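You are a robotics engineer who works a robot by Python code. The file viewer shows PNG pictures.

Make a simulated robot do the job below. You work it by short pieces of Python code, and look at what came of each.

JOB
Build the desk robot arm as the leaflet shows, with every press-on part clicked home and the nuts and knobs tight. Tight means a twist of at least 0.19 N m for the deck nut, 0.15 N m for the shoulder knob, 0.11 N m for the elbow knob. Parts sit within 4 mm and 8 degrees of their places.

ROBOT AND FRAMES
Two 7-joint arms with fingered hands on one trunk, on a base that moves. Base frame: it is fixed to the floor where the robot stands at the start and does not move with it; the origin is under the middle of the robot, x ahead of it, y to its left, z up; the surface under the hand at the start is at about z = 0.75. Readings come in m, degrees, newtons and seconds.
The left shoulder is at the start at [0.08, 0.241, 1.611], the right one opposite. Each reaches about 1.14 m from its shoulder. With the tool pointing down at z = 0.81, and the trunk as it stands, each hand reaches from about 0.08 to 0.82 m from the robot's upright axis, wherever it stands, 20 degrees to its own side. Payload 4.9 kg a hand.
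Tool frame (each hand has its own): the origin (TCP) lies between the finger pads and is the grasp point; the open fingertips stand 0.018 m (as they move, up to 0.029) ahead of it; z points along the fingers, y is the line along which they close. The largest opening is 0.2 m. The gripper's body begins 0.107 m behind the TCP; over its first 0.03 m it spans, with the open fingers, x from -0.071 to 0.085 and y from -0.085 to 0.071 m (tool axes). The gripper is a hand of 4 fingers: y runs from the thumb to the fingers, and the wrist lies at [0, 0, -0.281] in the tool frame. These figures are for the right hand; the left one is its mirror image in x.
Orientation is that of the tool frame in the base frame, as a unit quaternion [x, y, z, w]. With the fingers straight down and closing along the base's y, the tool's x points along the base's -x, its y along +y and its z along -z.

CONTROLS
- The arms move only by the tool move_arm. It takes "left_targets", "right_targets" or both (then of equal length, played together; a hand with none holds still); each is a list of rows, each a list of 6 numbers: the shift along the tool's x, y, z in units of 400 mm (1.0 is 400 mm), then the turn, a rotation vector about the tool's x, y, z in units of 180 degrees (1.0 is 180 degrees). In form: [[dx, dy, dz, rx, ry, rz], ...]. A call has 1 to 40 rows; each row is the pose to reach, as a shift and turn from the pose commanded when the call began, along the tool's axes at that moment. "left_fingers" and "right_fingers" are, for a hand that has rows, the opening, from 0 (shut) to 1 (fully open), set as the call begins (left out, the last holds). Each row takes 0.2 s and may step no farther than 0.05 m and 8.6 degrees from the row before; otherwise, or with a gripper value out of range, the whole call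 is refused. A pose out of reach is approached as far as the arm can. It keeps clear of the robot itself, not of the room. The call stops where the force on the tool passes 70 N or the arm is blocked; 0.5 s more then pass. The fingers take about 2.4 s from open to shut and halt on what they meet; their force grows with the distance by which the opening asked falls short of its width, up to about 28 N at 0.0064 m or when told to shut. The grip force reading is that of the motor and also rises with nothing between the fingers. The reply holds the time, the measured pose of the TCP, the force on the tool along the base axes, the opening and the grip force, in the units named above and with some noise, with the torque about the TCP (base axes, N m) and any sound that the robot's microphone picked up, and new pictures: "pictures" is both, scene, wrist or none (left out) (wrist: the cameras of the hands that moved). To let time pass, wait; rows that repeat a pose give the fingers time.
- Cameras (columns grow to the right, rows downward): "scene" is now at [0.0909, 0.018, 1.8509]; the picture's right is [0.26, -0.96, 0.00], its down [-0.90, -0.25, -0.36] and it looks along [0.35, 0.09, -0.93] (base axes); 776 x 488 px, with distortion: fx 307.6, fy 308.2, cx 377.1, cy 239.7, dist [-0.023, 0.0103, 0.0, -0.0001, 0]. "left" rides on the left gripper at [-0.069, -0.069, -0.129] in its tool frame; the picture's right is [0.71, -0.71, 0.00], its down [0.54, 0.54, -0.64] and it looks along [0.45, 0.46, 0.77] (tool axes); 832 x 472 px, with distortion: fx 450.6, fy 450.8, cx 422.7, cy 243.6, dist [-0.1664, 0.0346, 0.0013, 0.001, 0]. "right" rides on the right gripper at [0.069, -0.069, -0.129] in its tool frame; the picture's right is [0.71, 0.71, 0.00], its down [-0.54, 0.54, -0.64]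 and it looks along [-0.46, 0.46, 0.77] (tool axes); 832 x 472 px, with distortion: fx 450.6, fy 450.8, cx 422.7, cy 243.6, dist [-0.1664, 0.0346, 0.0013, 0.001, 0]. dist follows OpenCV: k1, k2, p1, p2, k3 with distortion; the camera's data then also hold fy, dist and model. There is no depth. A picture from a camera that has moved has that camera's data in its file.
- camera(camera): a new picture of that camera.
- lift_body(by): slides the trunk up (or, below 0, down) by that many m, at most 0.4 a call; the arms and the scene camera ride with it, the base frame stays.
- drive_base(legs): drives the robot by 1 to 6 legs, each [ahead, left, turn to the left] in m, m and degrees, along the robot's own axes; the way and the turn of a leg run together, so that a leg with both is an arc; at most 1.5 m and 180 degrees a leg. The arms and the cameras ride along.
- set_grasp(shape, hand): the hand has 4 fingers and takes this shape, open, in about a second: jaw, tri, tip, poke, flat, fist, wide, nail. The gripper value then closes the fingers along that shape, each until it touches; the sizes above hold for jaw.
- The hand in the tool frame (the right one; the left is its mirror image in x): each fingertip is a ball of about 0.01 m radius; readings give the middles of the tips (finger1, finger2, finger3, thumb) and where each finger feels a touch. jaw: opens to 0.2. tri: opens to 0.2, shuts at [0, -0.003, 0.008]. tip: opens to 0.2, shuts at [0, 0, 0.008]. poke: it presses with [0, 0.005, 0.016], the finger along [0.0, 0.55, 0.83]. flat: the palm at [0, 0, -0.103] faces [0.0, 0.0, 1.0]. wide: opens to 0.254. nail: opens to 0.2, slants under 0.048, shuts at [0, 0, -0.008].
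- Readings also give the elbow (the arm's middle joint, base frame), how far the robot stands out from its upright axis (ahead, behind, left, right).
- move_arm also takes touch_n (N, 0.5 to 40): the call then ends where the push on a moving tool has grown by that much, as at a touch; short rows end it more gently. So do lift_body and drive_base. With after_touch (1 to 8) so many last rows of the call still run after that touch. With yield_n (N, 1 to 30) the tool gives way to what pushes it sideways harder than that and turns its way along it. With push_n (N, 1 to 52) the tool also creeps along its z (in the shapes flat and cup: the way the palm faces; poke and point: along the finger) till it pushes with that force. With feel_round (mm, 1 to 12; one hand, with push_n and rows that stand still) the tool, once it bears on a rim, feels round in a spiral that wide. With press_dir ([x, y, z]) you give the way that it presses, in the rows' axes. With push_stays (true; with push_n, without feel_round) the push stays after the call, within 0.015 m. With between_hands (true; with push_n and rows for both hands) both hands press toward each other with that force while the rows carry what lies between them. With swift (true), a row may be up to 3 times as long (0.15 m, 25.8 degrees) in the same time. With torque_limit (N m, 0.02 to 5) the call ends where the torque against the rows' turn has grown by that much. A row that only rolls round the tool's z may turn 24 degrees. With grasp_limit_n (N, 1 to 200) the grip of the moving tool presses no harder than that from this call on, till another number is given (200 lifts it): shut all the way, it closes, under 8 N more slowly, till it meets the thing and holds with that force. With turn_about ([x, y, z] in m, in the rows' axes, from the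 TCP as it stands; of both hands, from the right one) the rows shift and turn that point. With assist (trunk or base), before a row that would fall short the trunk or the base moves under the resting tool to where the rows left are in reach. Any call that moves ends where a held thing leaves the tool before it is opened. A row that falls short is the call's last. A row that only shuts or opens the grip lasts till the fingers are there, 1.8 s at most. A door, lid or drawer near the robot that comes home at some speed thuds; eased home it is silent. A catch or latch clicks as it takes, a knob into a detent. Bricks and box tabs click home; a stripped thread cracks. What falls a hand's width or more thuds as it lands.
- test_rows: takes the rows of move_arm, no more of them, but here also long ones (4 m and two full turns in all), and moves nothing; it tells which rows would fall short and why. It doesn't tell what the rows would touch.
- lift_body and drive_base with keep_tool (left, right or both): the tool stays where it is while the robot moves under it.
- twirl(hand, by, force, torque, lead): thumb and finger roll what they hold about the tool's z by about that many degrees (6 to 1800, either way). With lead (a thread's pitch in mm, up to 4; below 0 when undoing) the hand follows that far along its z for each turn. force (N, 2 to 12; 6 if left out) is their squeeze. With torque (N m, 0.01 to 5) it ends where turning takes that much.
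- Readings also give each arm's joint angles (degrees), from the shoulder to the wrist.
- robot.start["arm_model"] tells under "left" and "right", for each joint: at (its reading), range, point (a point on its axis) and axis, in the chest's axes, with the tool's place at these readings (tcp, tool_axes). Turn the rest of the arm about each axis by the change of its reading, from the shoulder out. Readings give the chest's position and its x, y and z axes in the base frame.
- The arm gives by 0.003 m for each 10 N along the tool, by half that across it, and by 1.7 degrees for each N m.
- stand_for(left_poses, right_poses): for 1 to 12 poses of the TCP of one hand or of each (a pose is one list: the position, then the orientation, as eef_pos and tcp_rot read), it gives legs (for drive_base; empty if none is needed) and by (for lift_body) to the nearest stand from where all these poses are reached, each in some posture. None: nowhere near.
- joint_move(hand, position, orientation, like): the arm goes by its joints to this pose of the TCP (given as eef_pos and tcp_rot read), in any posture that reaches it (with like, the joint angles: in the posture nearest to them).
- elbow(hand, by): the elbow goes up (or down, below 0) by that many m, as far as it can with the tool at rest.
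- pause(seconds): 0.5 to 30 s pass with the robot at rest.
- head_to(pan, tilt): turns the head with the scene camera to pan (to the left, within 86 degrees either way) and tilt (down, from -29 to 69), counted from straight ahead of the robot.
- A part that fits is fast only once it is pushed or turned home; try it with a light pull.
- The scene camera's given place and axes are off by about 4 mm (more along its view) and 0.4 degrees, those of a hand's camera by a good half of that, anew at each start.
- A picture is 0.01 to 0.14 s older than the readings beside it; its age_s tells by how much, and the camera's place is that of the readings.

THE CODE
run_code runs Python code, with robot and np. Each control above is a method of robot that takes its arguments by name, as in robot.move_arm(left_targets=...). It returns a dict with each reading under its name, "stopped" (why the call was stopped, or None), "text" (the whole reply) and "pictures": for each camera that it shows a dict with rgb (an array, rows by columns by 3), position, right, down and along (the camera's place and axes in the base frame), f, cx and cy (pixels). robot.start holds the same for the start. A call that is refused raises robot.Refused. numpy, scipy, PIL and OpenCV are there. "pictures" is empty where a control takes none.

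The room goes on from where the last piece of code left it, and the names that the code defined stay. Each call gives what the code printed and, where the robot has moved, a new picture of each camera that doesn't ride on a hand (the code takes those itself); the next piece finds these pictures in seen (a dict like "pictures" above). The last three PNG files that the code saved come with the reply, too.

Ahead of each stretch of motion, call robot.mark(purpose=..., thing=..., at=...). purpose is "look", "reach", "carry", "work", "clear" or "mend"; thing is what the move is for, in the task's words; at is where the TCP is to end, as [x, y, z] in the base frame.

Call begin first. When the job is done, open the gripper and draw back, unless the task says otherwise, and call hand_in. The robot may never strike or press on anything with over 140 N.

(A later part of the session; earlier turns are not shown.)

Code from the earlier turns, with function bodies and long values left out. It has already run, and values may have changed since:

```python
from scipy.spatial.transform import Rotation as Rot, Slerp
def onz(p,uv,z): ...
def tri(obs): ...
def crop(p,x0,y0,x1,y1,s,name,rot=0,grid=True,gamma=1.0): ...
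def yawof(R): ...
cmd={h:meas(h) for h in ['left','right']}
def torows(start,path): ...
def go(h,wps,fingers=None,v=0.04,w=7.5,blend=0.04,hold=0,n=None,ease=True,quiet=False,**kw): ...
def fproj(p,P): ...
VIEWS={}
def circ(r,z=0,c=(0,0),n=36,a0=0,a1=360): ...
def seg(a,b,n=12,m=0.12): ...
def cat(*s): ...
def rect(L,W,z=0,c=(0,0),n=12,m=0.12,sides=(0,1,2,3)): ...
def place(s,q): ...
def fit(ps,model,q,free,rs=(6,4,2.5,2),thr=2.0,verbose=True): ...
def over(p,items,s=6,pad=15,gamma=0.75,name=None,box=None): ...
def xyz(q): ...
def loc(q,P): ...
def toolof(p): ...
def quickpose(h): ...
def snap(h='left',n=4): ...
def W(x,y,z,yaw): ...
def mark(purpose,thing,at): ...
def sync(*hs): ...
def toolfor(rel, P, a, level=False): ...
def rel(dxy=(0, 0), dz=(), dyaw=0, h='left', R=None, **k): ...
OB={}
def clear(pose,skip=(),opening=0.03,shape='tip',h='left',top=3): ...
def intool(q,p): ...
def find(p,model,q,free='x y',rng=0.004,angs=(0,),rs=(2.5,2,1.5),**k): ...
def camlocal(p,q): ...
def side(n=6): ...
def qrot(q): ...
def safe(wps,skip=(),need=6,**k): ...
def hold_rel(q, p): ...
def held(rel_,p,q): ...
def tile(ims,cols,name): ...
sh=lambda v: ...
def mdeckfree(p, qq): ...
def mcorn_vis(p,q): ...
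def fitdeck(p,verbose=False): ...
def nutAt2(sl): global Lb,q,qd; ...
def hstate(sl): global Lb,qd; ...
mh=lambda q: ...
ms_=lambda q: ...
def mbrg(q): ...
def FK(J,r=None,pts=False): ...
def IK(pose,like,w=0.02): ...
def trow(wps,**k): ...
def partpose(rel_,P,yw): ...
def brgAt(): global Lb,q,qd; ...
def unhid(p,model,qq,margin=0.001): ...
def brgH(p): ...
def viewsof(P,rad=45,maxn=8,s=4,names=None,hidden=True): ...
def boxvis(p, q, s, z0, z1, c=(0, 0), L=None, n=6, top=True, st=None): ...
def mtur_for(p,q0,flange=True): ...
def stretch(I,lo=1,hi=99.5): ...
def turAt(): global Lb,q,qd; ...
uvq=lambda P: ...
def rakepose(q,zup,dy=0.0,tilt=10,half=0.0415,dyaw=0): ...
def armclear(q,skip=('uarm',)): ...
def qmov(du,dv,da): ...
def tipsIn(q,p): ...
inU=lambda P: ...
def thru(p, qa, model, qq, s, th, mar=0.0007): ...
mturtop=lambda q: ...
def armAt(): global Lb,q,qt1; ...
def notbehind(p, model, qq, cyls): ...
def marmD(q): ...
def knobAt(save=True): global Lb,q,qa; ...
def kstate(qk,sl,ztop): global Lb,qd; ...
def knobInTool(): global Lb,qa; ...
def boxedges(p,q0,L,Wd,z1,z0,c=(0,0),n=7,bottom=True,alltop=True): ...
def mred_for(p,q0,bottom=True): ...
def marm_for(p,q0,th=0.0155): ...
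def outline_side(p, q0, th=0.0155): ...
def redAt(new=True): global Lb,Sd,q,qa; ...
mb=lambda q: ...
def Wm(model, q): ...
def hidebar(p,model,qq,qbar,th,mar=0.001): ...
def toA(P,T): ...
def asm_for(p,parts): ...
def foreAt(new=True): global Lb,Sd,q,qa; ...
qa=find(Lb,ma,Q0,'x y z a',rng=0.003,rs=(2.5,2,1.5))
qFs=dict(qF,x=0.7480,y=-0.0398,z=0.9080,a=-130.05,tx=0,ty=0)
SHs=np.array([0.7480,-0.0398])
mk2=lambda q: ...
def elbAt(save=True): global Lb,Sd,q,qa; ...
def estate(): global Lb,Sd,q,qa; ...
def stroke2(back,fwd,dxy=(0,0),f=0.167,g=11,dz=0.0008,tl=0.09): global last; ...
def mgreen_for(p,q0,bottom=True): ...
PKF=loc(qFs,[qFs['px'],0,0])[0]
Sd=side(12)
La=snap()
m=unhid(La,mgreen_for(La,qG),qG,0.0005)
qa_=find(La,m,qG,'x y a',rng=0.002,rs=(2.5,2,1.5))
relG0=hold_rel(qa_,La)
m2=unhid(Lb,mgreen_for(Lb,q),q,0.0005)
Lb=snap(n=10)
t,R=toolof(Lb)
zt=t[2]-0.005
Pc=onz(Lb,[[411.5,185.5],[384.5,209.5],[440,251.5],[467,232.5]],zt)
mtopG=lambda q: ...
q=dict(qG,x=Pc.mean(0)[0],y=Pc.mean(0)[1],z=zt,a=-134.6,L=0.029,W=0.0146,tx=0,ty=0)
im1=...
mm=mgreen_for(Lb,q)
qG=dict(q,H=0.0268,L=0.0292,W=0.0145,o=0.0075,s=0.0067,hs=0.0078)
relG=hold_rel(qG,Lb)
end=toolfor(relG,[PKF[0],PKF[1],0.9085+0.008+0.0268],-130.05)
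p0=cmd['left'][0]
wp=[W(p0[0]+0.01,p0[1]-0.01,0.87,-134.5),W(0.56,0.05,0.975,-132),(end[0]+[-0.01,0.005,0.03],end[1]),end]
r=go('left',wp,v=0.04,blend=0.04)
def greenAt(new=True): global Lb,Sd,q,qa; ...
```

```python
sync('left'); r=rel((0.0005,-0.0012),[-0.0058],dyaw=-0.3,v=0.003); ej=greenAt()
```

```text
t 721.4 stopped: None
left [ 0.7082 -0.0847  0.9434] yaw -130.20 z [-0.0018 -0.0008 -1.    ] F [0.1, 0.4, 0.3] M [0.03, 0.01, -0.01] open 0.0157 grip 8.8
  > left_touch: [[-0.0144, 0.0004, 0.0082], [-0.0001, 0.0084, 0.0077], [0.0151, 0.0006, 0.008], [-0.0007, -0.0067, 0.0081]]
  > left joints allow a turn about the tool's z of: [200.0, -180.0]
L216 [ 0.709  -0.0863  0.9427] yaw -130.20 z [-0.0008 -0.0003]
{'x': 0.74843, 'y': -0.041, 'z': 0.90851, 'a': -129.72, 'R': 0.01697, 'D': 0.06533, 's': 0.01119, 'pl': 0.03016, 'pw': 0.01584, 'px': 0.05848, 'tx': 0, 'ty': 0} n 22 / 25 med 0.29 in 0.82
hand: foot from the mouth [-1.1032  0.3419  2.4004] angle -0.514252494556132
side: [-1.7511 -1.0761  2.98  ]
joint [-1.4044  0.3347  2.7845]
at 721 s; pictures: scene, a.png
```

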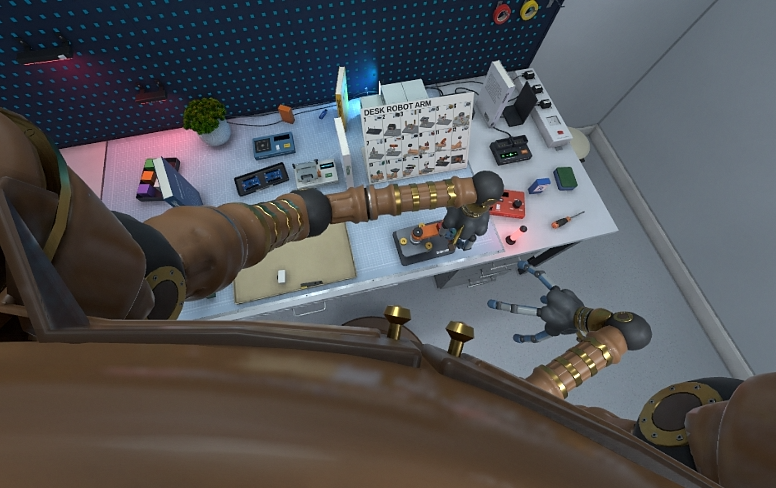

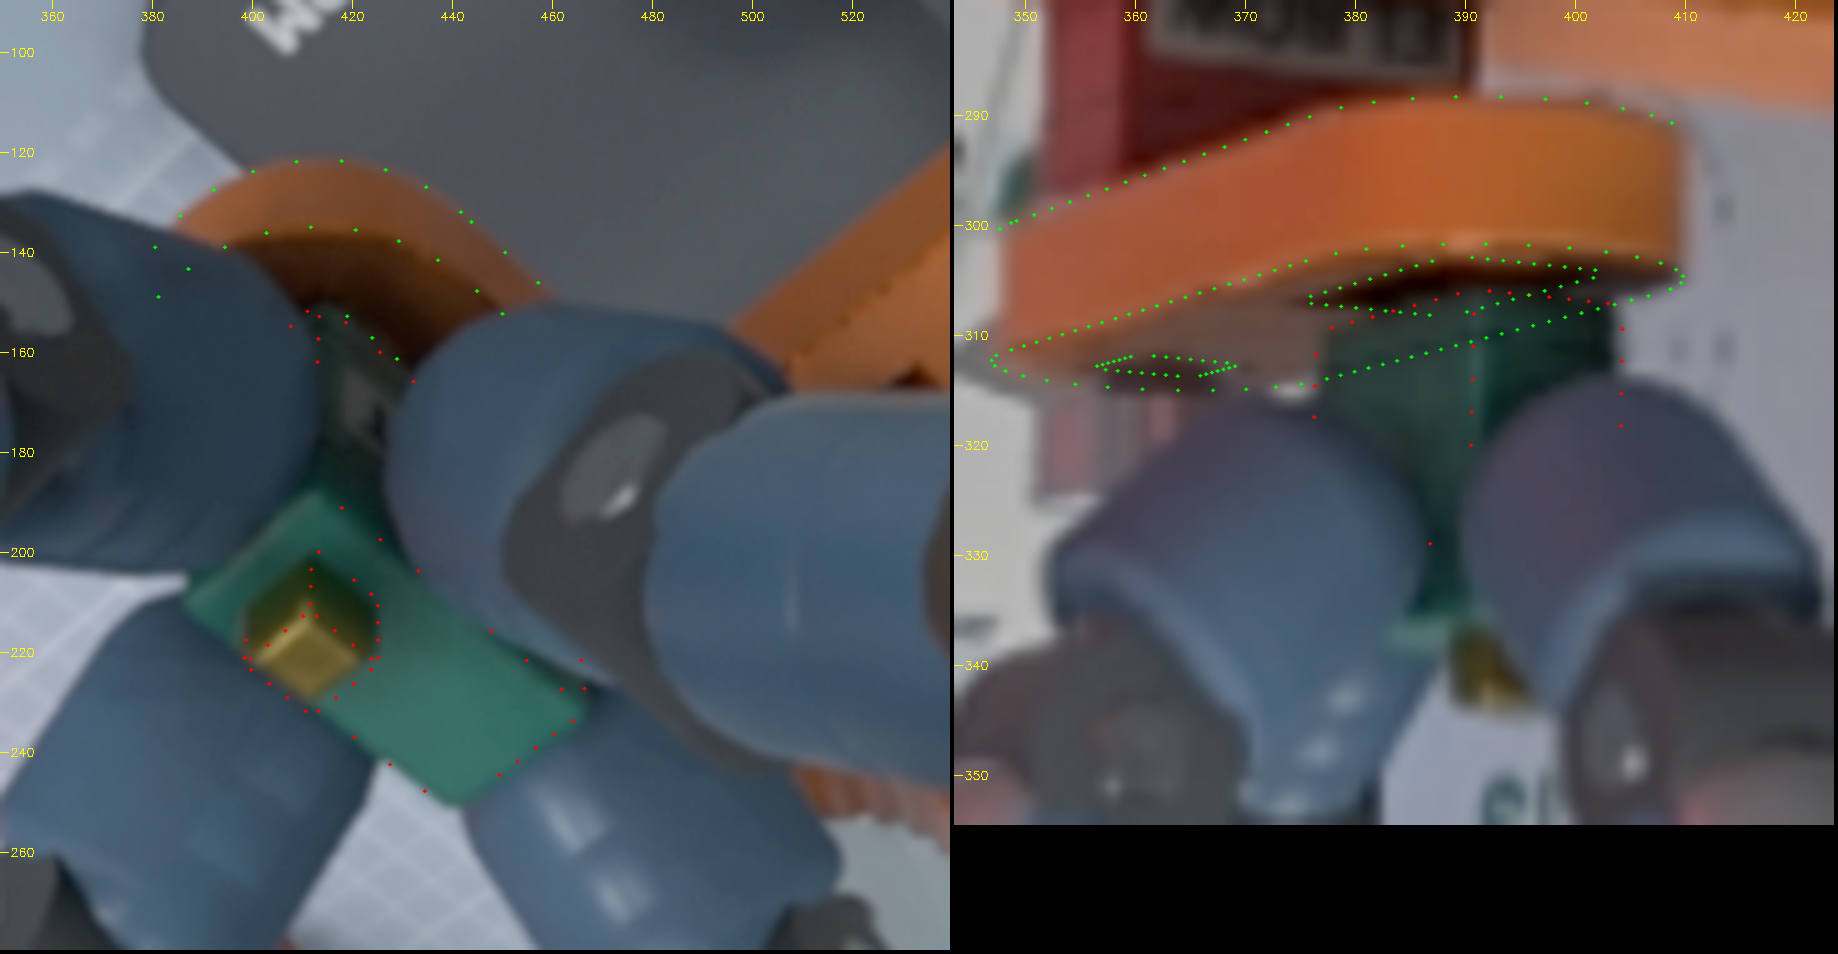

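```python
p0=quickpose('left')[0]; mark('carry','green wrist servo',p0+[0.0013,-0.0003,-0.0115])
r=rel((0.0013,-0.0003),[-0.0003,-0.014],dyaw=0.2,v=0.002,blend=0.0005,touch_n=3); print((quickpose('left')[0]-p0)*1000); ej=greenAt()
```

```text
t 724.1 stopped: stopped in row 10 (left hand): the force on the tool changed by as much as was asked; the commanded pose now lies on the row's line, as far along as the tool got
left [ 0.7098 -0.085   0.9294] yaw -130.20 z [-0.0008  0.0018 -1.    ] F [1.1, 1.9, 0.7] M [0.01, -0.05, 0.05] open 0.0157 grip 9.3
  > left_touch: [[-0.0145, 0.0008, 0.008], [0.0003, 0.008, 0.0083], [0.0148, -0.0002, 0.0075], [-0.0003, -0.0066, 0.0077]]
  > left joints allow a turn about the tool's z of: [200.0, -180.0]
  > heard: snap
  > stopped in row 10 (left hand): the force on the tool changed by as much as was asked; the commanded pose now lies on the row's line, as far along as the tool got
[  1.5916   0.7298 -12.9099]
L217 [ 0.7106 -0.0855  0.9298] yaw -130.14 z [-0.      0.0015]
{'x': 0.74778, 'y': -0.03902, 'z': 0.90549, 'a': -127.78, 'R': 0.01697, 'D': 0.06533, 's': 0.01119, 'pl': 0.03016, 'pw': 0.01584, 'px': 0.05848, 'tx': 0, 'ty': 0} n 13 / 19 med 0.18 in 0.85
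hand: foot from the mouth [-0.3848  0.385  -7.4836] angle -2.4009022523092938
side: [ -0.8455  -1.0886 -13.9071]
joint [  0.7413   0.6348 -12.3464]
at 724 s; pictures: scene, a.png
```

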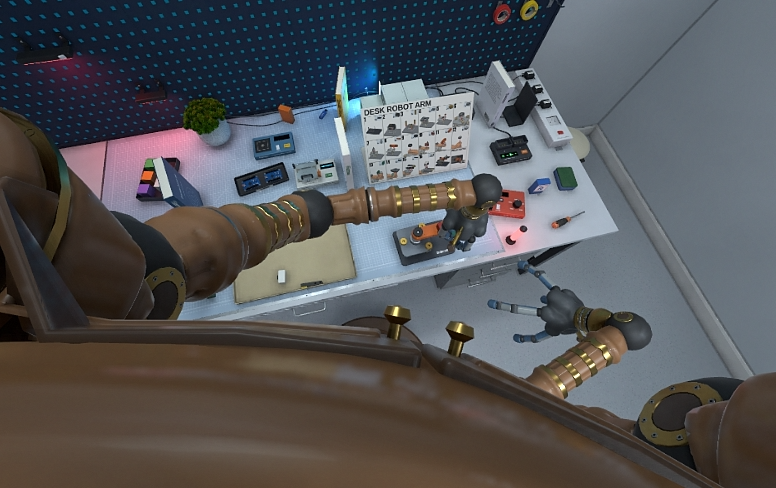

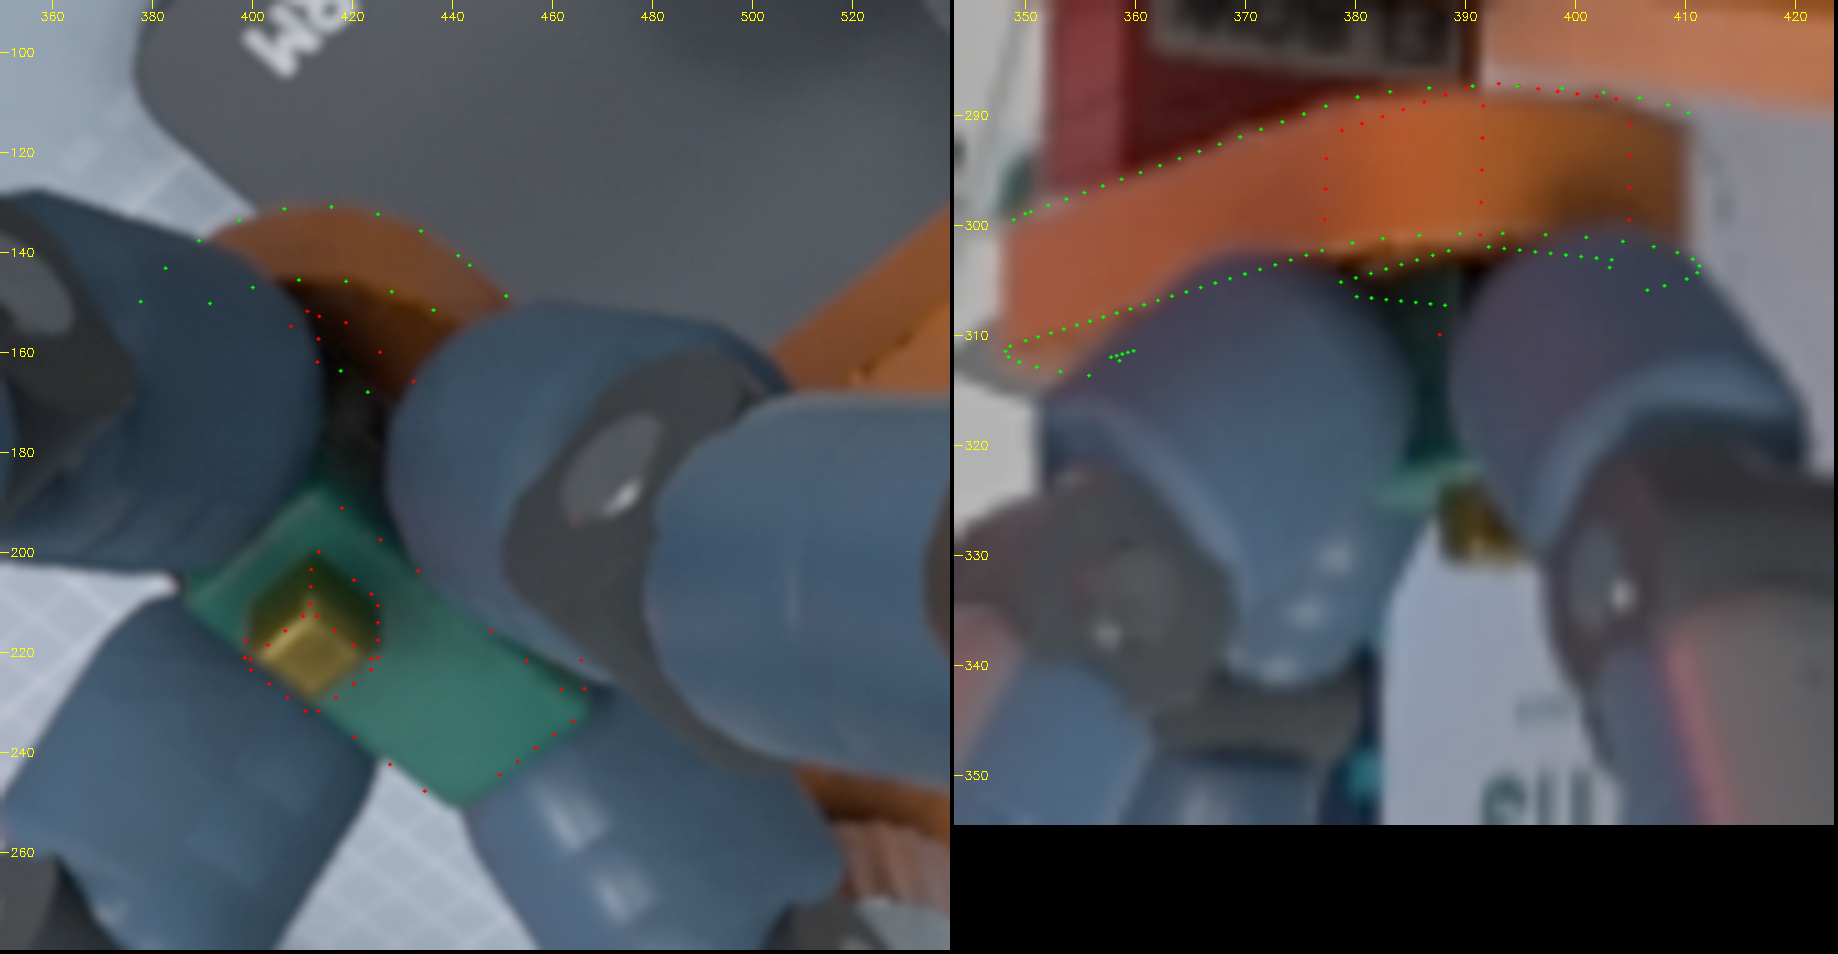

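```python
qGs=dict(qG,x=PKF[0],y=PKF[1],z=0.9250,a=-130.05,tx=0,ty=0); WS=loc(qGs,[qGs['o'],0,0])[0]; print(WS)
OB['green']=np.array([[*loc(qGs,[s,0,0])[0][:2],0.0085,0.925] for s in np.linspace(-0.009,0.009,4)]+[[WS[0],WS[1],0.0047,0.933]])
PP=np.array([0.385,0.59,0.76]); vs=viewsof(PP); print([(n,round(float(d),2)) for d,n,uv in vs][:30])
ims=[]
for nm in ['L145','L153','L192','L154']+[n for d,n,uv in vs[:8] if n not in('L145','L153','L192','L154')][:2]:
    p=VIEWS[nm]; uv=fproj(p,PP)[0].astype(int); x0=min(max(0,uv[0]-100),632); y0=min(max(0,uv[1]-100),272)
    ims.append(crop(p,x0,y0,x0+200,y0+200,3,None,gamma=0.6)); print(nm,p['position'].round(3))
tile(ims,3,'a.png')
tile([crop(VIEWS['RA'],832-545,472-432,832-340,472-305,8,None,rot=180,gamma=0.7),crop(VIEWS['RB'],832-570,472-432,832-280,472-300,6,None,rot=180,gamma=0.7)],1,'b.png')
```

```text
[ 0.7055 -0.0903  0.925 ]
[('L32', 0.23), ('L31', 0.23), ('L194', 0.23), ('L193', 0.23), ('L195', 0.24), ('L192', 0.25), ('L155', 0.26), ('L154', 0.26), ('L196', 0.26), ('L30', 0.27), ('L36', 0.29), ('L35', 0.29), ('L153', 0.3), ('L34', 0.32), ('L172', 0.32), ('L170', 0.32), ('L145', 0.33), ('L128', 0.35), ('L2', 0.43), ('L1', 0.44), ('L0', 0.46), ('R23', 1.07), ('R13', 1.07), ('R3', 1.08), ('R28', 1.08), ('R17', 1.08), ('R19', 1.08), ('R21', 1.08)]
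L145 [0.122 0.404 0.928]
L153 [0.479 0.423 0.993]
L192 [0.227 0.478 0.924]
L154 [0.476 0.42  0.933]
L32 [0.417 0.37  0.926]
L31 [0.417 0.37  0.927]
at 724 s; pictures: a.png, b.png
```

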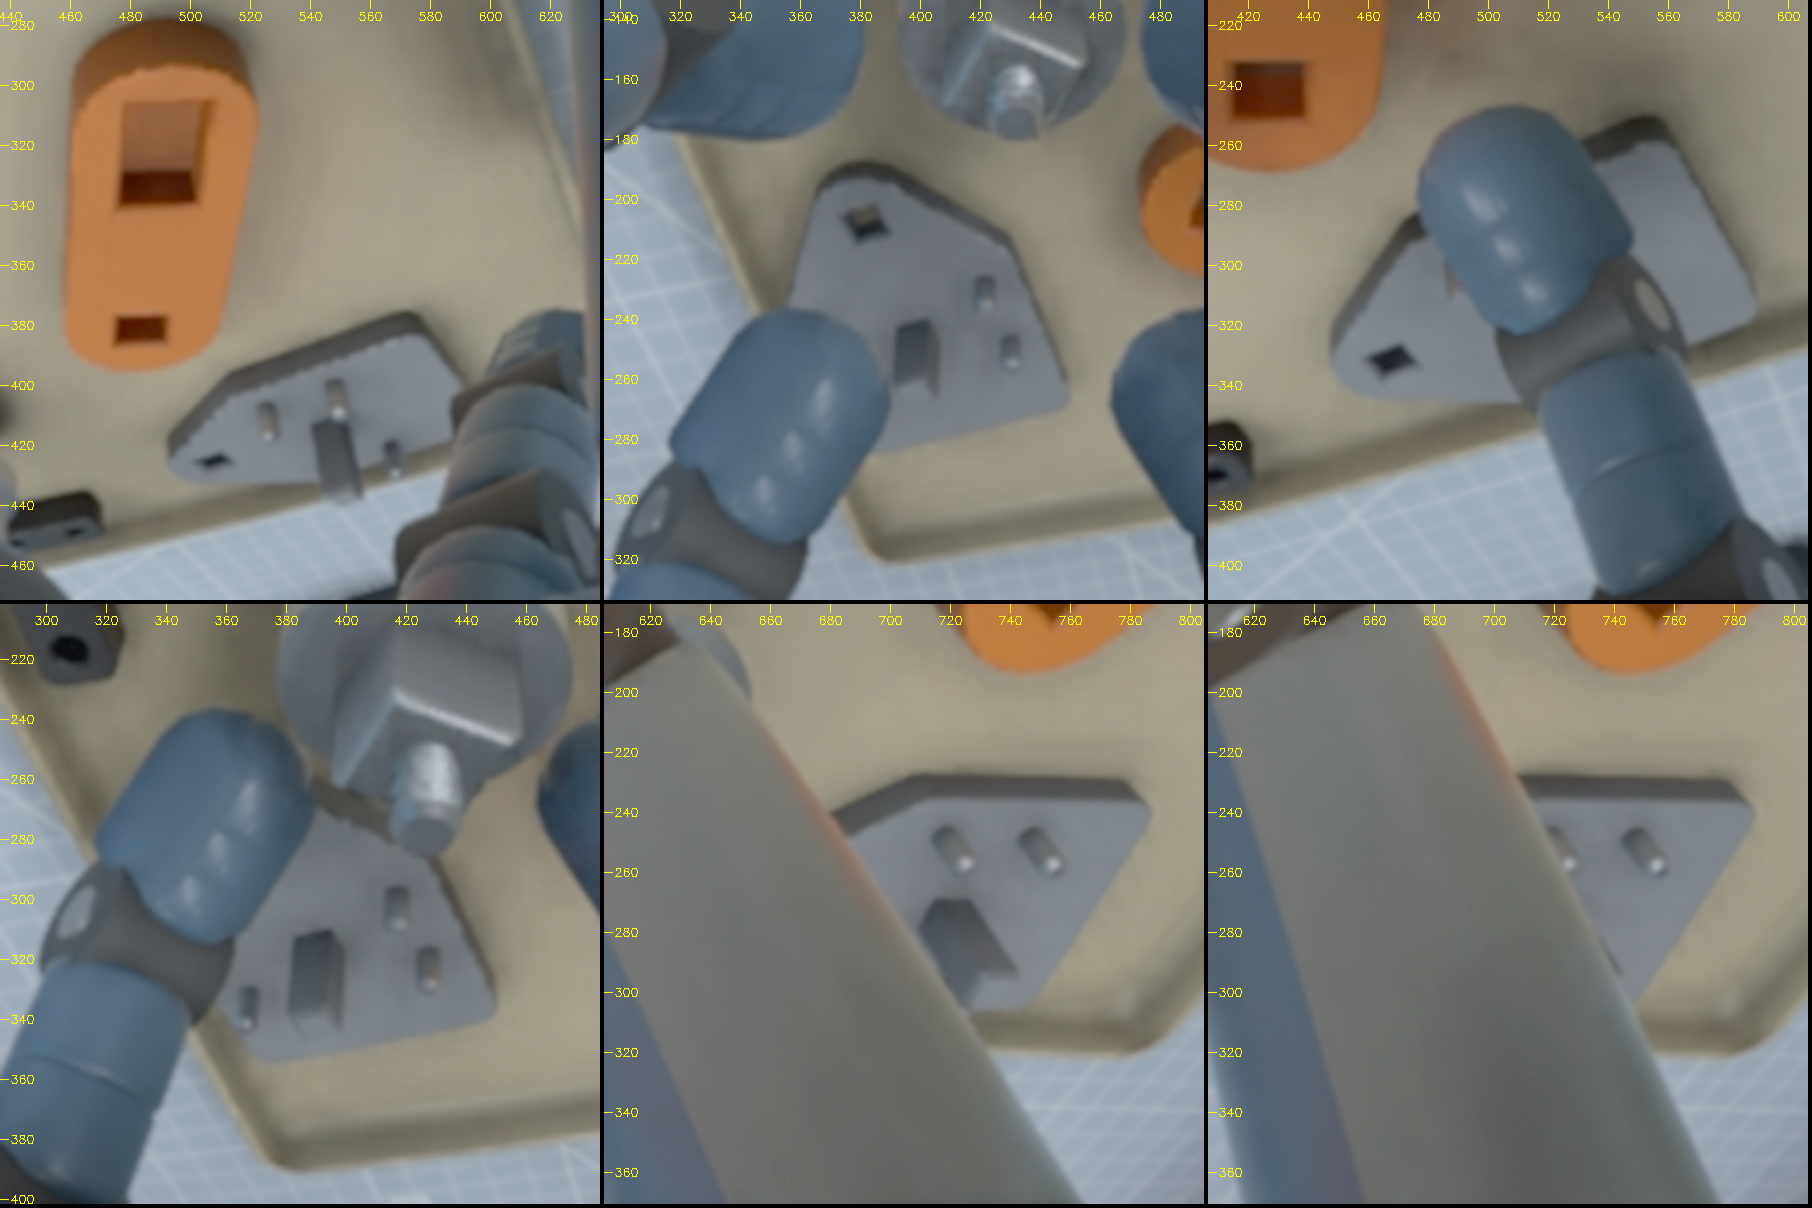

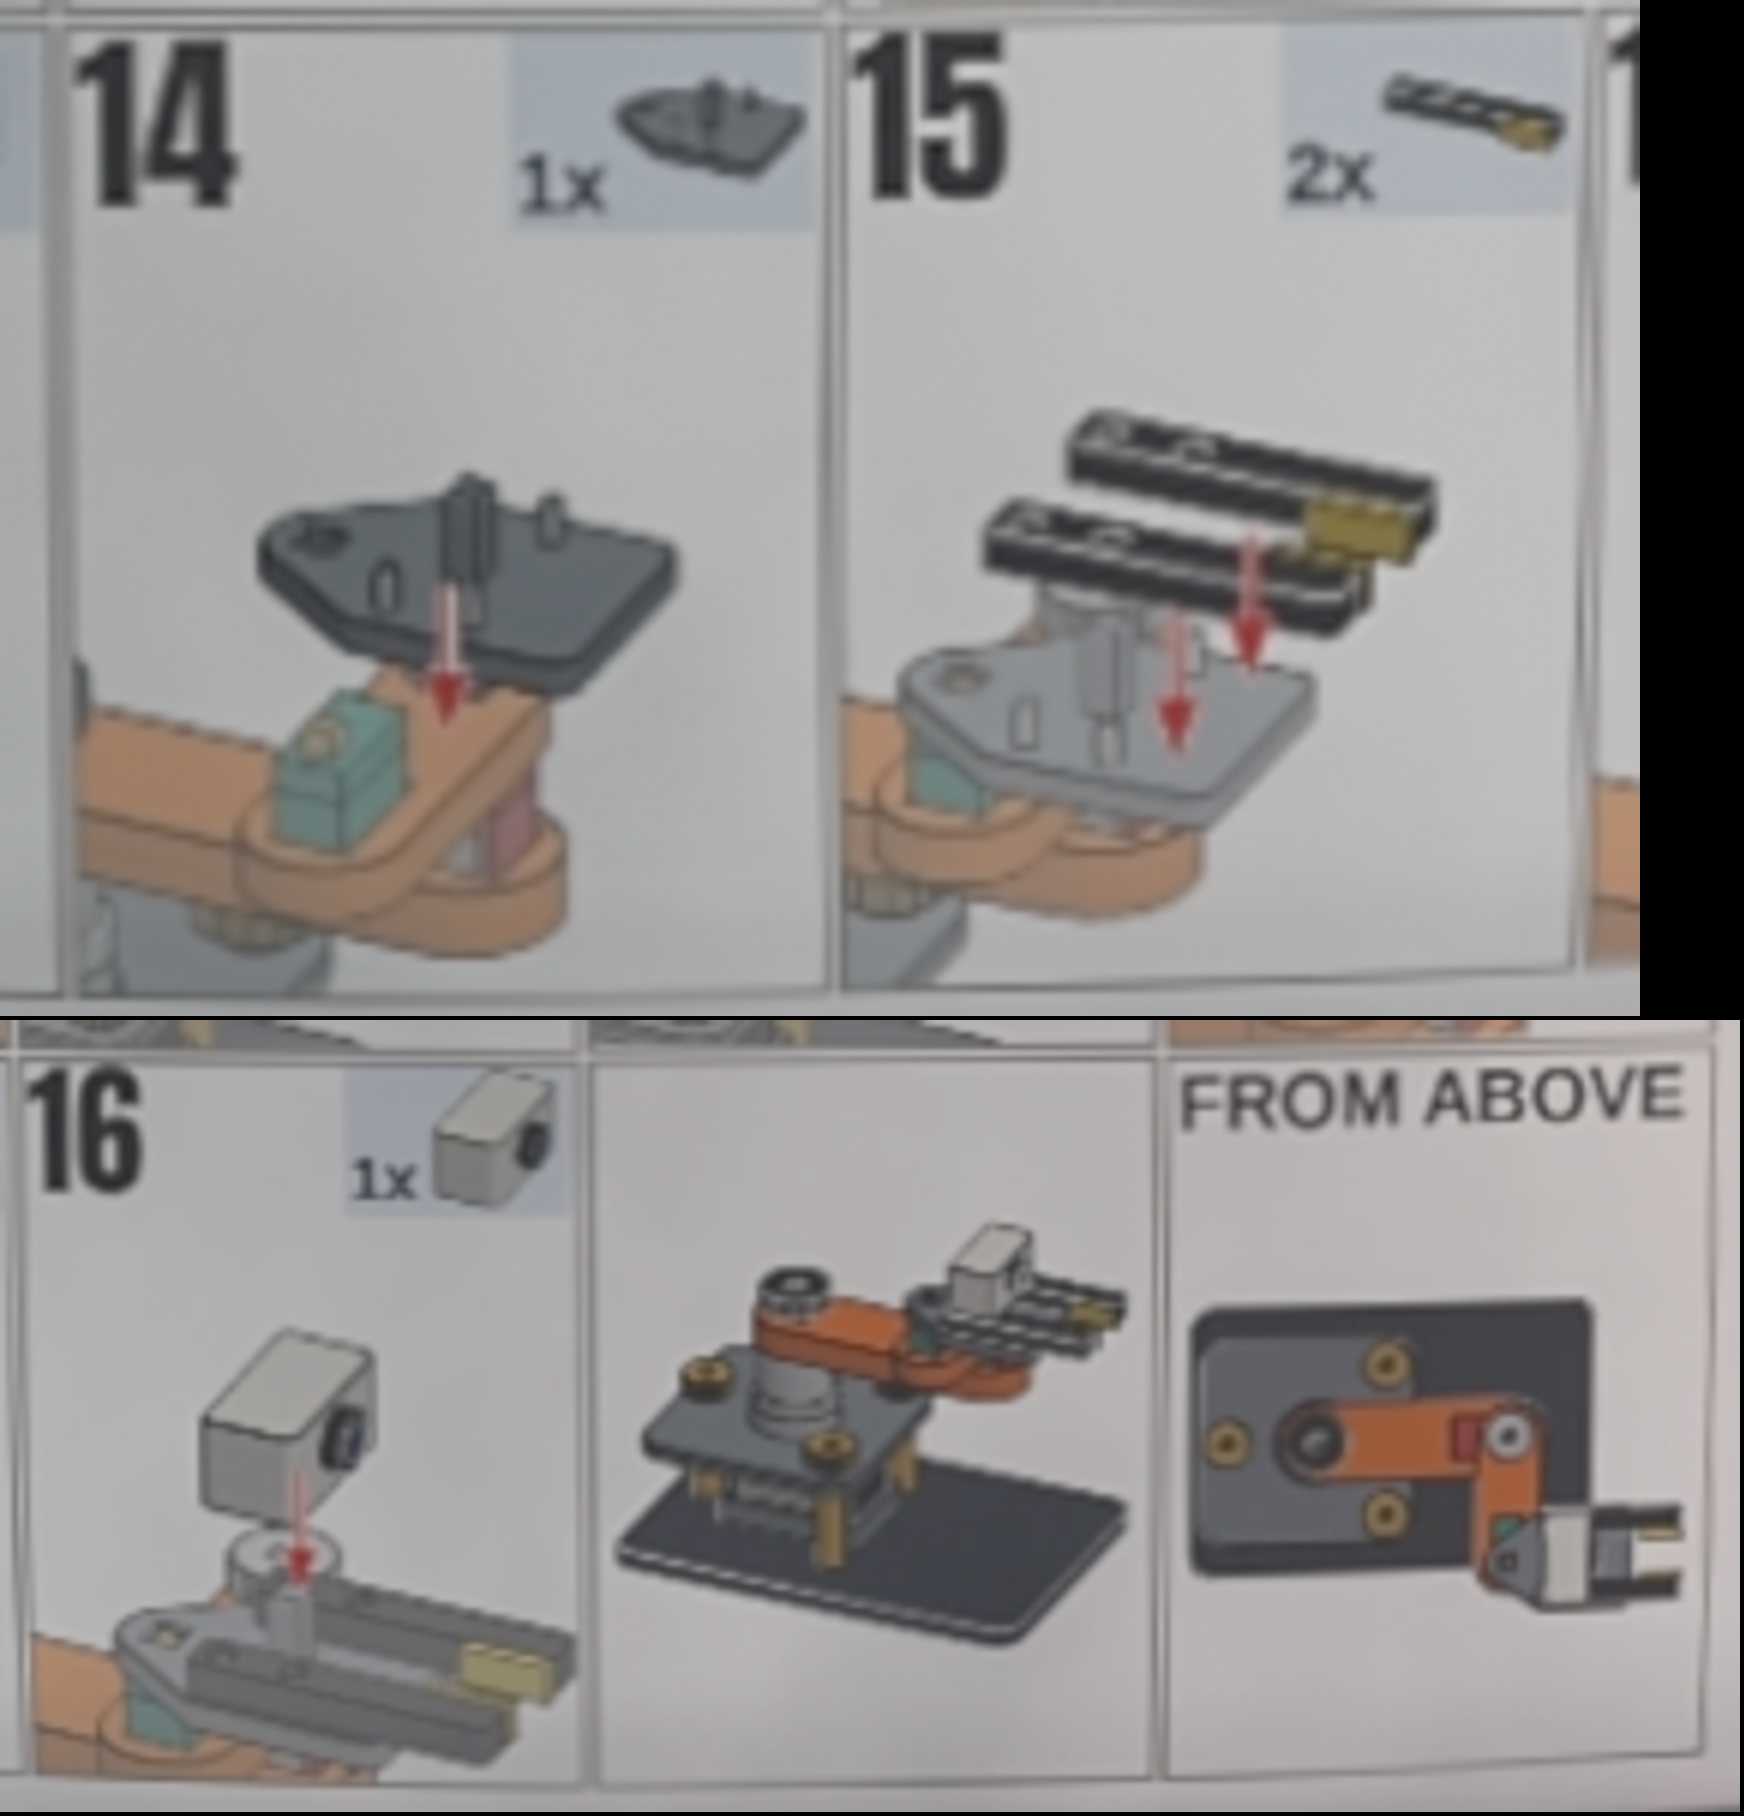

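```python
tile([crop(VIEWS['L145'],485,368,605,448,7,None,gamma=0.6),crop(VIEWS['L153'],350,180,460,295,7,None,gamma=0.6),crop(VIEWS['L154'],350,260,460,365,7,None,gamma=0.6),crop(VIEWS['L32'],670,220,795,315,7,None,gamma=0.6)],2,'a.png')
```

```text
at 724 s; pictures: a.png
```

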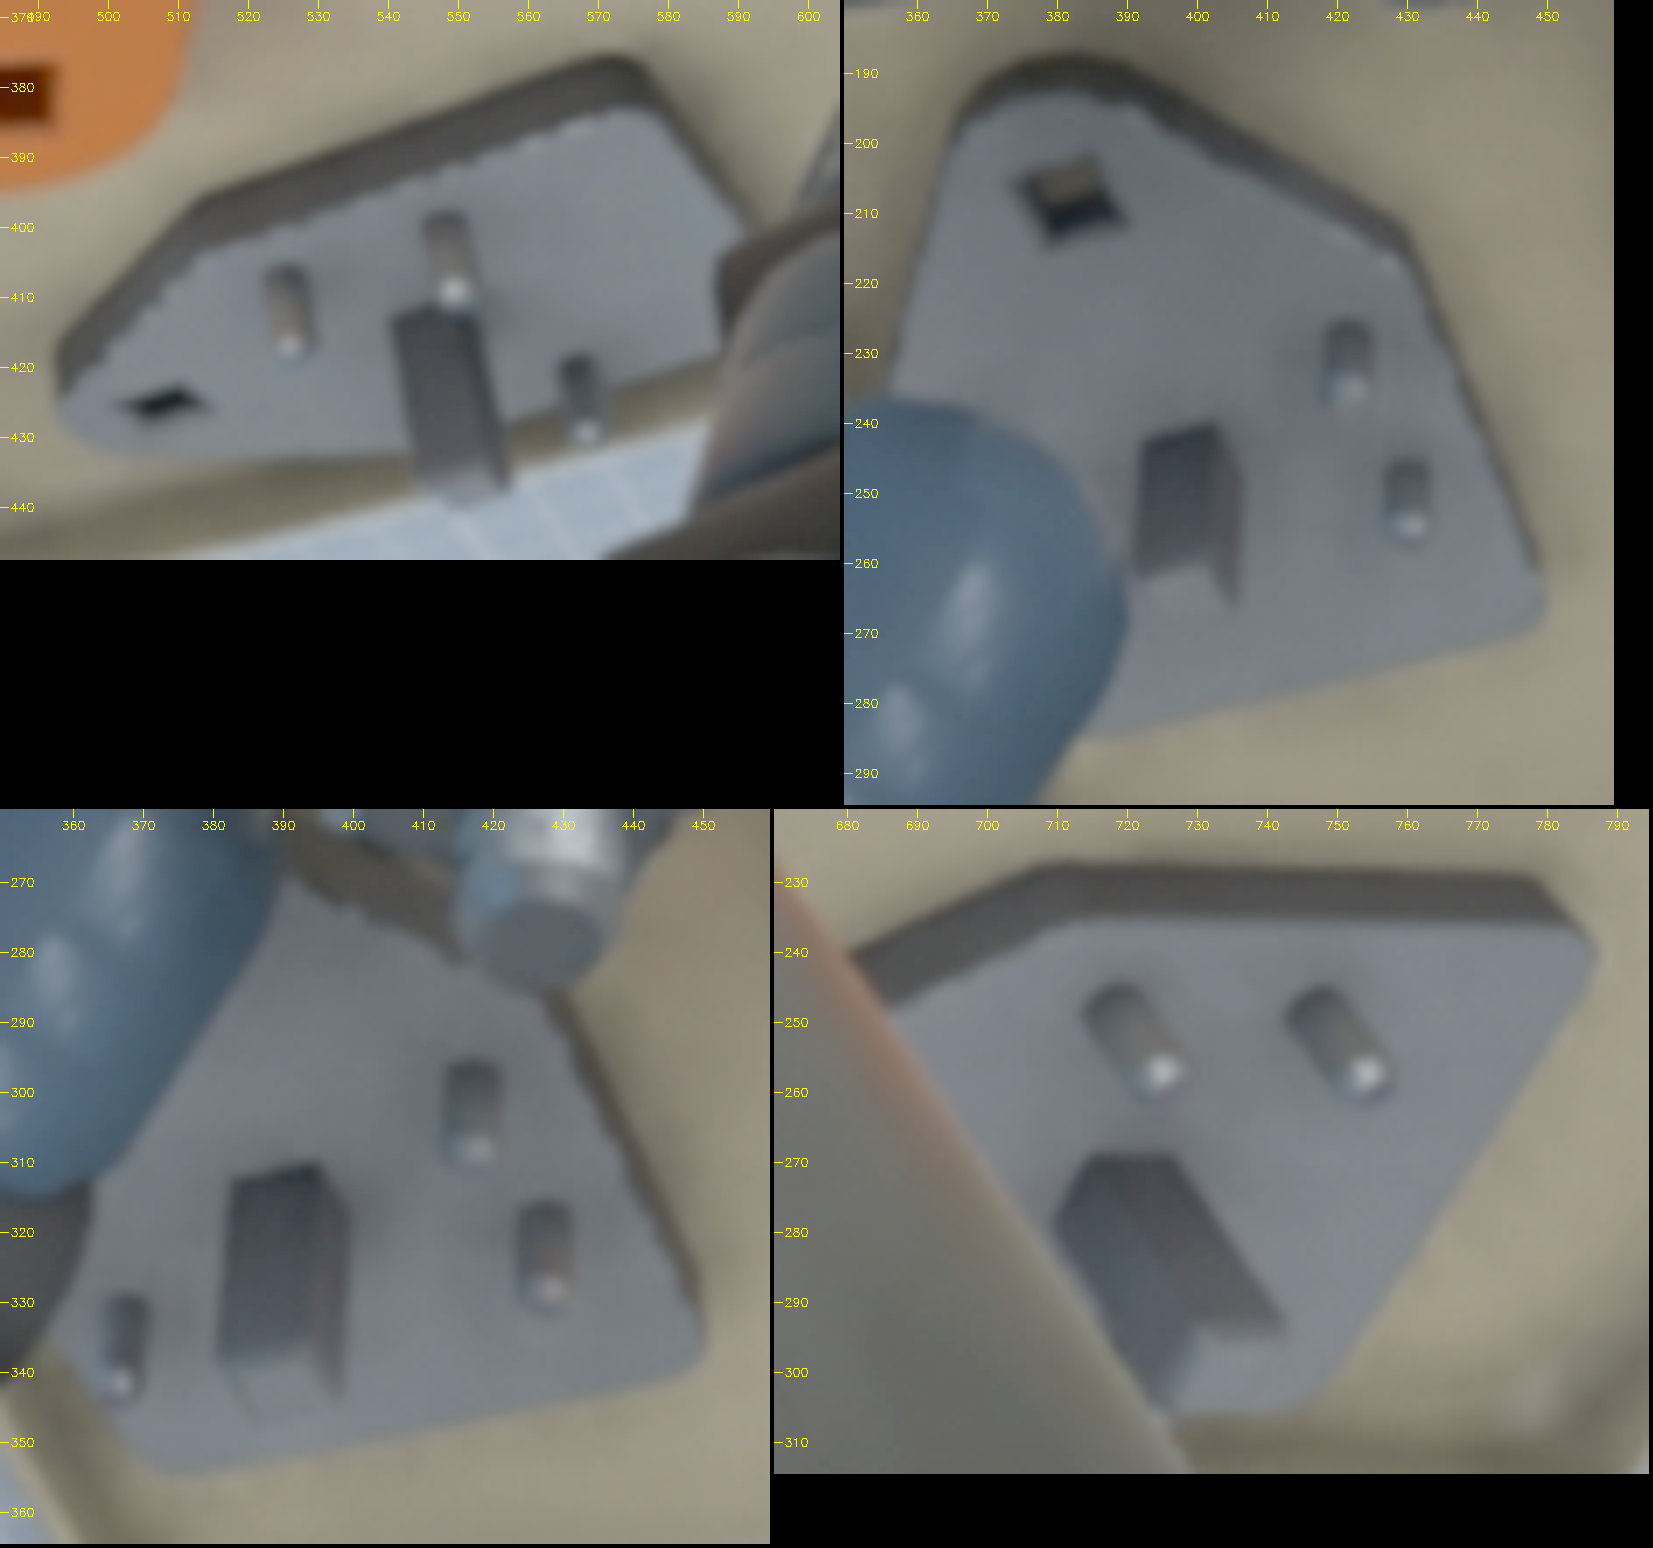

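```python
A,B,C,D=[VIEWS[n] for n in ('L145','L153','L154','L32')]
pts={'hole':[(A,(508,425)),(B,(381.7,208.3))],
'peg1 foot':[(A,(525.3,407)),(B,(421.5,228)),(C,(417,298.5)),(D,(718,248))],'peg1 top':[(A,(526.3,418)),(B,(421,235.5)),(C,(417,309)),(D,(724.5,258))],
'peg2 foot':[(A,(548,399.5)),(B,(430.3,247.5)),(C,(427.5,318.5)),(D,(746.5,248.5))],'peg2 top':[(A,(549.7,410)),(B,(430,255)),(C,(427.5,329)),(D,(754,258.3))],
'peg4 foot':[(A,(567,420)),(C,(367.8,331.5))],'peg4 top':[(A,(568.7,430)),(C,(366.8,342.5))],
'post foot':[(A,(540,412.5)),(B,(402.7,239.7)),(C,(395.5,310)),(D,(714.5,268.5))],'post top':[(A,(544,438)),(B,(402,259.5)),(C,(393.5,337)),(D,(730,293.5))],
'shoulder':[(A,(513,404)),(B,(429.5,218)),(D,(711,235.5))]}
X={}
for k,o in pts.items():
    X[k],e=tri(o); print(k,X[k].round(4),np.round(e,1).reshape(-1).tolist())
for p,nm in ((B,'L153'),):
    P=onz(p,[[381.7,208.3],[421.5,228],[430.3,247.5],[402.7,239.7],[392,242.3],[429.5,218],[451,269],[385,285.5],[381,192.5]],0.7605)
    ax=P[2]-P[1]; a0=np.degrees(np.arctan2(ax[1],ax[0])); print(a0,P[0]); print(np.round(Rot.from_euler('z',-a0,degrees=True).apply(P-P[0])*1000,1))
```

```text
hole [0.4043 0.5754 0.761 ] [0.9, 0.6, 0.5, -1.3]
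peg1 foot [0.3748 0.5739 0.7621] [0.9, 1.1, 0.2, -0.7, -0.8, -1.8, 1.8, -0.4]
peg1 top [0.3752 0.5734 0.7705] [0.7, 0.8, 0.6, -0.8, -1.2, -1.7, 2.0, 0.2]
peg2 foot [0.3604 0.5843 0.7622] [0.8, 1.1, 0.1, -0.7, -0.9, -1.9, 2.2, -0.4]
peg2 top [0.3606 0.5841 0.7703] [0.7, 0.9, 0.4, -0.6, -1.0, -1.9, 2.0, 0.1]
peg4 foot [0.3819 0.6145 0.7626] [0.8, 0.9, 0.5, -1.4]
peg4 top [0.382  0.614  0.7711] [0.8, 0.9, 0.5, -1.5]
post foot [0.3793 0.5892 0.7618] [1.0, 1.2, 0.4, -1.0, -1.0, -2.0, 2.1, -0.2]
post top [0.3797 0.5885 0.7817] [0.7, 0.7, 0.1, -1.6, -0.7, -2.0, 3.0, 1.2]
shoulder [0.3758 0.5645 0.7605] [0.9, 0.9, -0.8, -2.2, 2.2, -0.5]
144.2028984763753 [0.4039 0.5768 0.7605]
[[  0.    0.    0. ]
 [ 23.6  18.6   0. ]
 [ 41.7  18.6   0. ]
 [ 28.9   3.3   0. ]
 [ 28.6  -4.4   0. ]
 [ 17.5  26.2   0. ]
 [ 65.8  26.    0. ]
 [ 65.8 -25.    0. ]
 [-11.4   4.3   0. ]]
at 724 s; pictures: none, as the robot has not moved
```

```python
def palm_outline(q,z=0,n=10):
    R,xs,w,xe=q['R'],q['xs'],q['w'],q['xe']
    d=np.hypot(xs,w); al=np.degrees(np.arctan2(w,xs)+np.arccos(R/d)); tx,ty=R*np.cos(np.radians(al)),R*np.sin(np.radians(al))
    return cat(circ(R,z,(0,0),8,al+8,360-al-8),seg((tx,ty,z),(xs,w,z),n,0.08),seg((tx,-ty,z),(xs,-w,z),n,0.08),seg((xs,w,z),(xe,w,z),n+4,0.1),seg((xs,-w,z),(xe,-w,z),n+4,0.1),seg((xe,-w,z),(xe,w,z),n+4,0.1))
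def mpalm_for(p,q0,bottom=True,post=True,pegs=True):
    P,T=palm_outline(q0,-q0['th']); nrm=np.c_[T[:,1],-T[:,0],0*T[:,0]]; nrm*=np.sign(((P-[0.03,0,0])*nrm).sum(1))[:,None]; v=camlocal(p,q0)-P
    okb=((nrm*v).sum(1)/np.linalg.norm(nrm,axis=1)/np.linalg.norm(v,axis=1)>0.2)&bottom
    c=camlocal(p,q0); pb=boxedges(p,q0,'sp','sp',lambda q:q['hq'],lambda q:0,c=(q0['xp'],0),n=4,alltop=False)
    def pegm(q):
        out=[]
        for x in (q['p1'],q['p1']+q['pd']):
            for y in (q['py'],-q['py']):
                az=np.arctan2(c[1]-y,c[0]-x); s=np.array([-np.sin(az),np.cos(az)])*q['pr']
                out+=[seg((x+s[0],y+s[1],0.001),(x+s[0],y+s[1],0.007),3,0.1),seg((x-s[0],y-s[1],0.001),(x-s[0],y-s[1],0.007),3,0.1),circ(q['pr'],0,(x,y),3,np.degrees(az)-40,np.degrees(az)+40)]
        return cat(*out)
    def m(q):
        Pb,Tb=palm_outline(q,-q['th']); out=[palm_outline(q),(Pb[okb],Tb[okb]),rect(q['s'],q['s'],0,(0,0),4,0.2)]
        if post: Pp,Tp=pb(q); out.append((Pp+[q['xp']-q0['xp'],0,0],Tp))
        if pegs: out.append(pegm(q))
        return cat(*out)
    return m
qP=dict(x=0.4040,y=0.5762,z=0.7605,a=144.3,R=0.012,xs=0.0175,w=0.026,xe=0.0658,th=0.0065,s=0.0073,sp=0.0078,hq=0.020,xp=0.0326,p1=0.0236,pd=0.018,py=0.0186,pr=0.0023,tx=0,ty=0)
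ims=[];res=[]
for nm in ('L153','L145','L154','L32'):
    p=VIEWS[nm]; m=unhid(p,mpalm_for(p,qP),qP) if 'r' in p else mpalm_for(p,qP); q=find(p,m,qP,'x y a',rng=0.003,verbose=False)
    q=fit(p,m,q,'x y a R xs w xe th s sp hq xp p1 pd py pr' if nm=='L153' else 'x y a w xe th sp hq xp p1 pd py pr',rs=(2,1.5)); res.append(q); ims.append(over(p,[(m,q)],s=6,pad=8,gamma=0.6))
tile(ims,2,'a.png')
PQ=loc(qP,[qP['xp'],0,0])[0]; PL=WS+Rot.from_euler('z',-40.05,degrees=True).apply([qP['xp'],0,0]); print(PQ,PL)
c0=cmd['left'][0]
for y1,y2 in ((-125.7,49.95),(-215.7,-40.05),(-305.7,-130.05),(-35.7,-220.05)):
    ym=(y1-130)/2; yn=(y1+y2)/2
    wps=[W(c0[0],c0[1],0.98,-130),W(0.56,0.22,0.98,ym),W(PQ[0],PQ[1],0.86,y1),W(PQ[0],PQ[1],0.785,y1),W(PQ[0],PQ[1],0.87,y1),W(0.56,0.22,1.0,yn),W(PL[0],PL[1],0.99,y2),W(PL[0],PL[1],0.955,y2)]
    print(y1,y2,clear(wps[3],('palm',),0.016,'jaw'),robot.test_rows(left_targets=torows(cmd['left'],wps))['text'].split('\n')[0][:400])
```

```text
{'x': 0.40399, 'y': 0.57649, 'z': 0.7605, 'a': 143.63, 'R': 0.0114, 'xs': 0.01729, 'w': 0.02647, 'xe': 0.06649, 'th': 0.0072, 's': 0.00798, 'sp': 0.00749, 'hq': 0.0206, 'xp': 0.03248, 'p1': 0.02382, 'pd': 0.01802, 'py': 0.0186, 'pr': 0.00252, 'tx': 0, 'ty': 0} n 134 / 136 med 0.13 in 0.98
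{'x': 0.40521, 'y': 0.57551, 'z': 0.7605, 'a': 143.77, 'R': 0.012, 'xs': 0.0175, 'w': 0.02768, 'xe': 0.00906, 'th': 0.00692, 's': 0.0073, 'sp': 0.0076, 'hq': 0.02036, 'xp': 0.03169, 'p1': 0.02292, 'pd': 0.01802, 'py': 0.0189, 'pr': 0.00238, 'tx': 0, 'ty': 0} n 136 / 149 med 0.15 in 0.90
{'x': 0.40328, 'y': 0.57761, 'z': 0.7605, 'a': 143.86, 'R': 0.012, 'xs': 0.0175, 'w': 0.02725, 'xe': 0.06677, 'th': 0.00786, 's': 0.0073, 'sp': 0.00791, 'hq': 0.01985, 'xp': 0.03281, 'p1': 0.02375, 'pd': 0.01824, 'py': 0.01922, 'pr': 0.00242, 'tx': 0, 'ty': 0} n 115 / 120 med 0.13 in 0.92
{'x': 0.40559, 'y': 0.57646, 'z': 0.7605, 'a': 144.14, 'R': 0.012, 'xs': 0.0175, 'w': 0.02713, 'xe': 0.06587, 'th': 0.00684, 's': 0.0073, 'sp': 0.00736, 'hq': 0.01995, 'xp': 0.03279, 'p1': 0.02388, 'pd': 0.01793, 'py': 0.01859, 'pr': 0.00254, 'tx': 0, 'ty': 0} n 82 / 86 med 0.06 in 0.99
[0.3775 0.5952 0.7605] [ 0.7305 -0.1113  0.925 ]
-125.7 49.95 [(5, 'rim'), (30, 'boards'), (39, 'fing2')] every row is in reach
-215.7 -40.05 [(5, 'rim'), (30, 'boards'), (39, 'fing2')] every row is in reach
-305.7 -130.05 [(5, 'rim'), (30, 'boards'), (39, 'fing2')] left hand would fall short: row 3, 4, 5, 6 (row 3: joint 3, 7 at its end (1 is at the shoulder); short by 0.1 m and 20.0 degrees; another posture of the arm reaches the last pose; with assist the robot looks for a place from which the rows are in reach)
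-35.7 -220.05 [(5, 'rim'), (30, 'boards'), (39, 'fing2')] every row is in reach
at 724 s; pictures: scene, a.png
```

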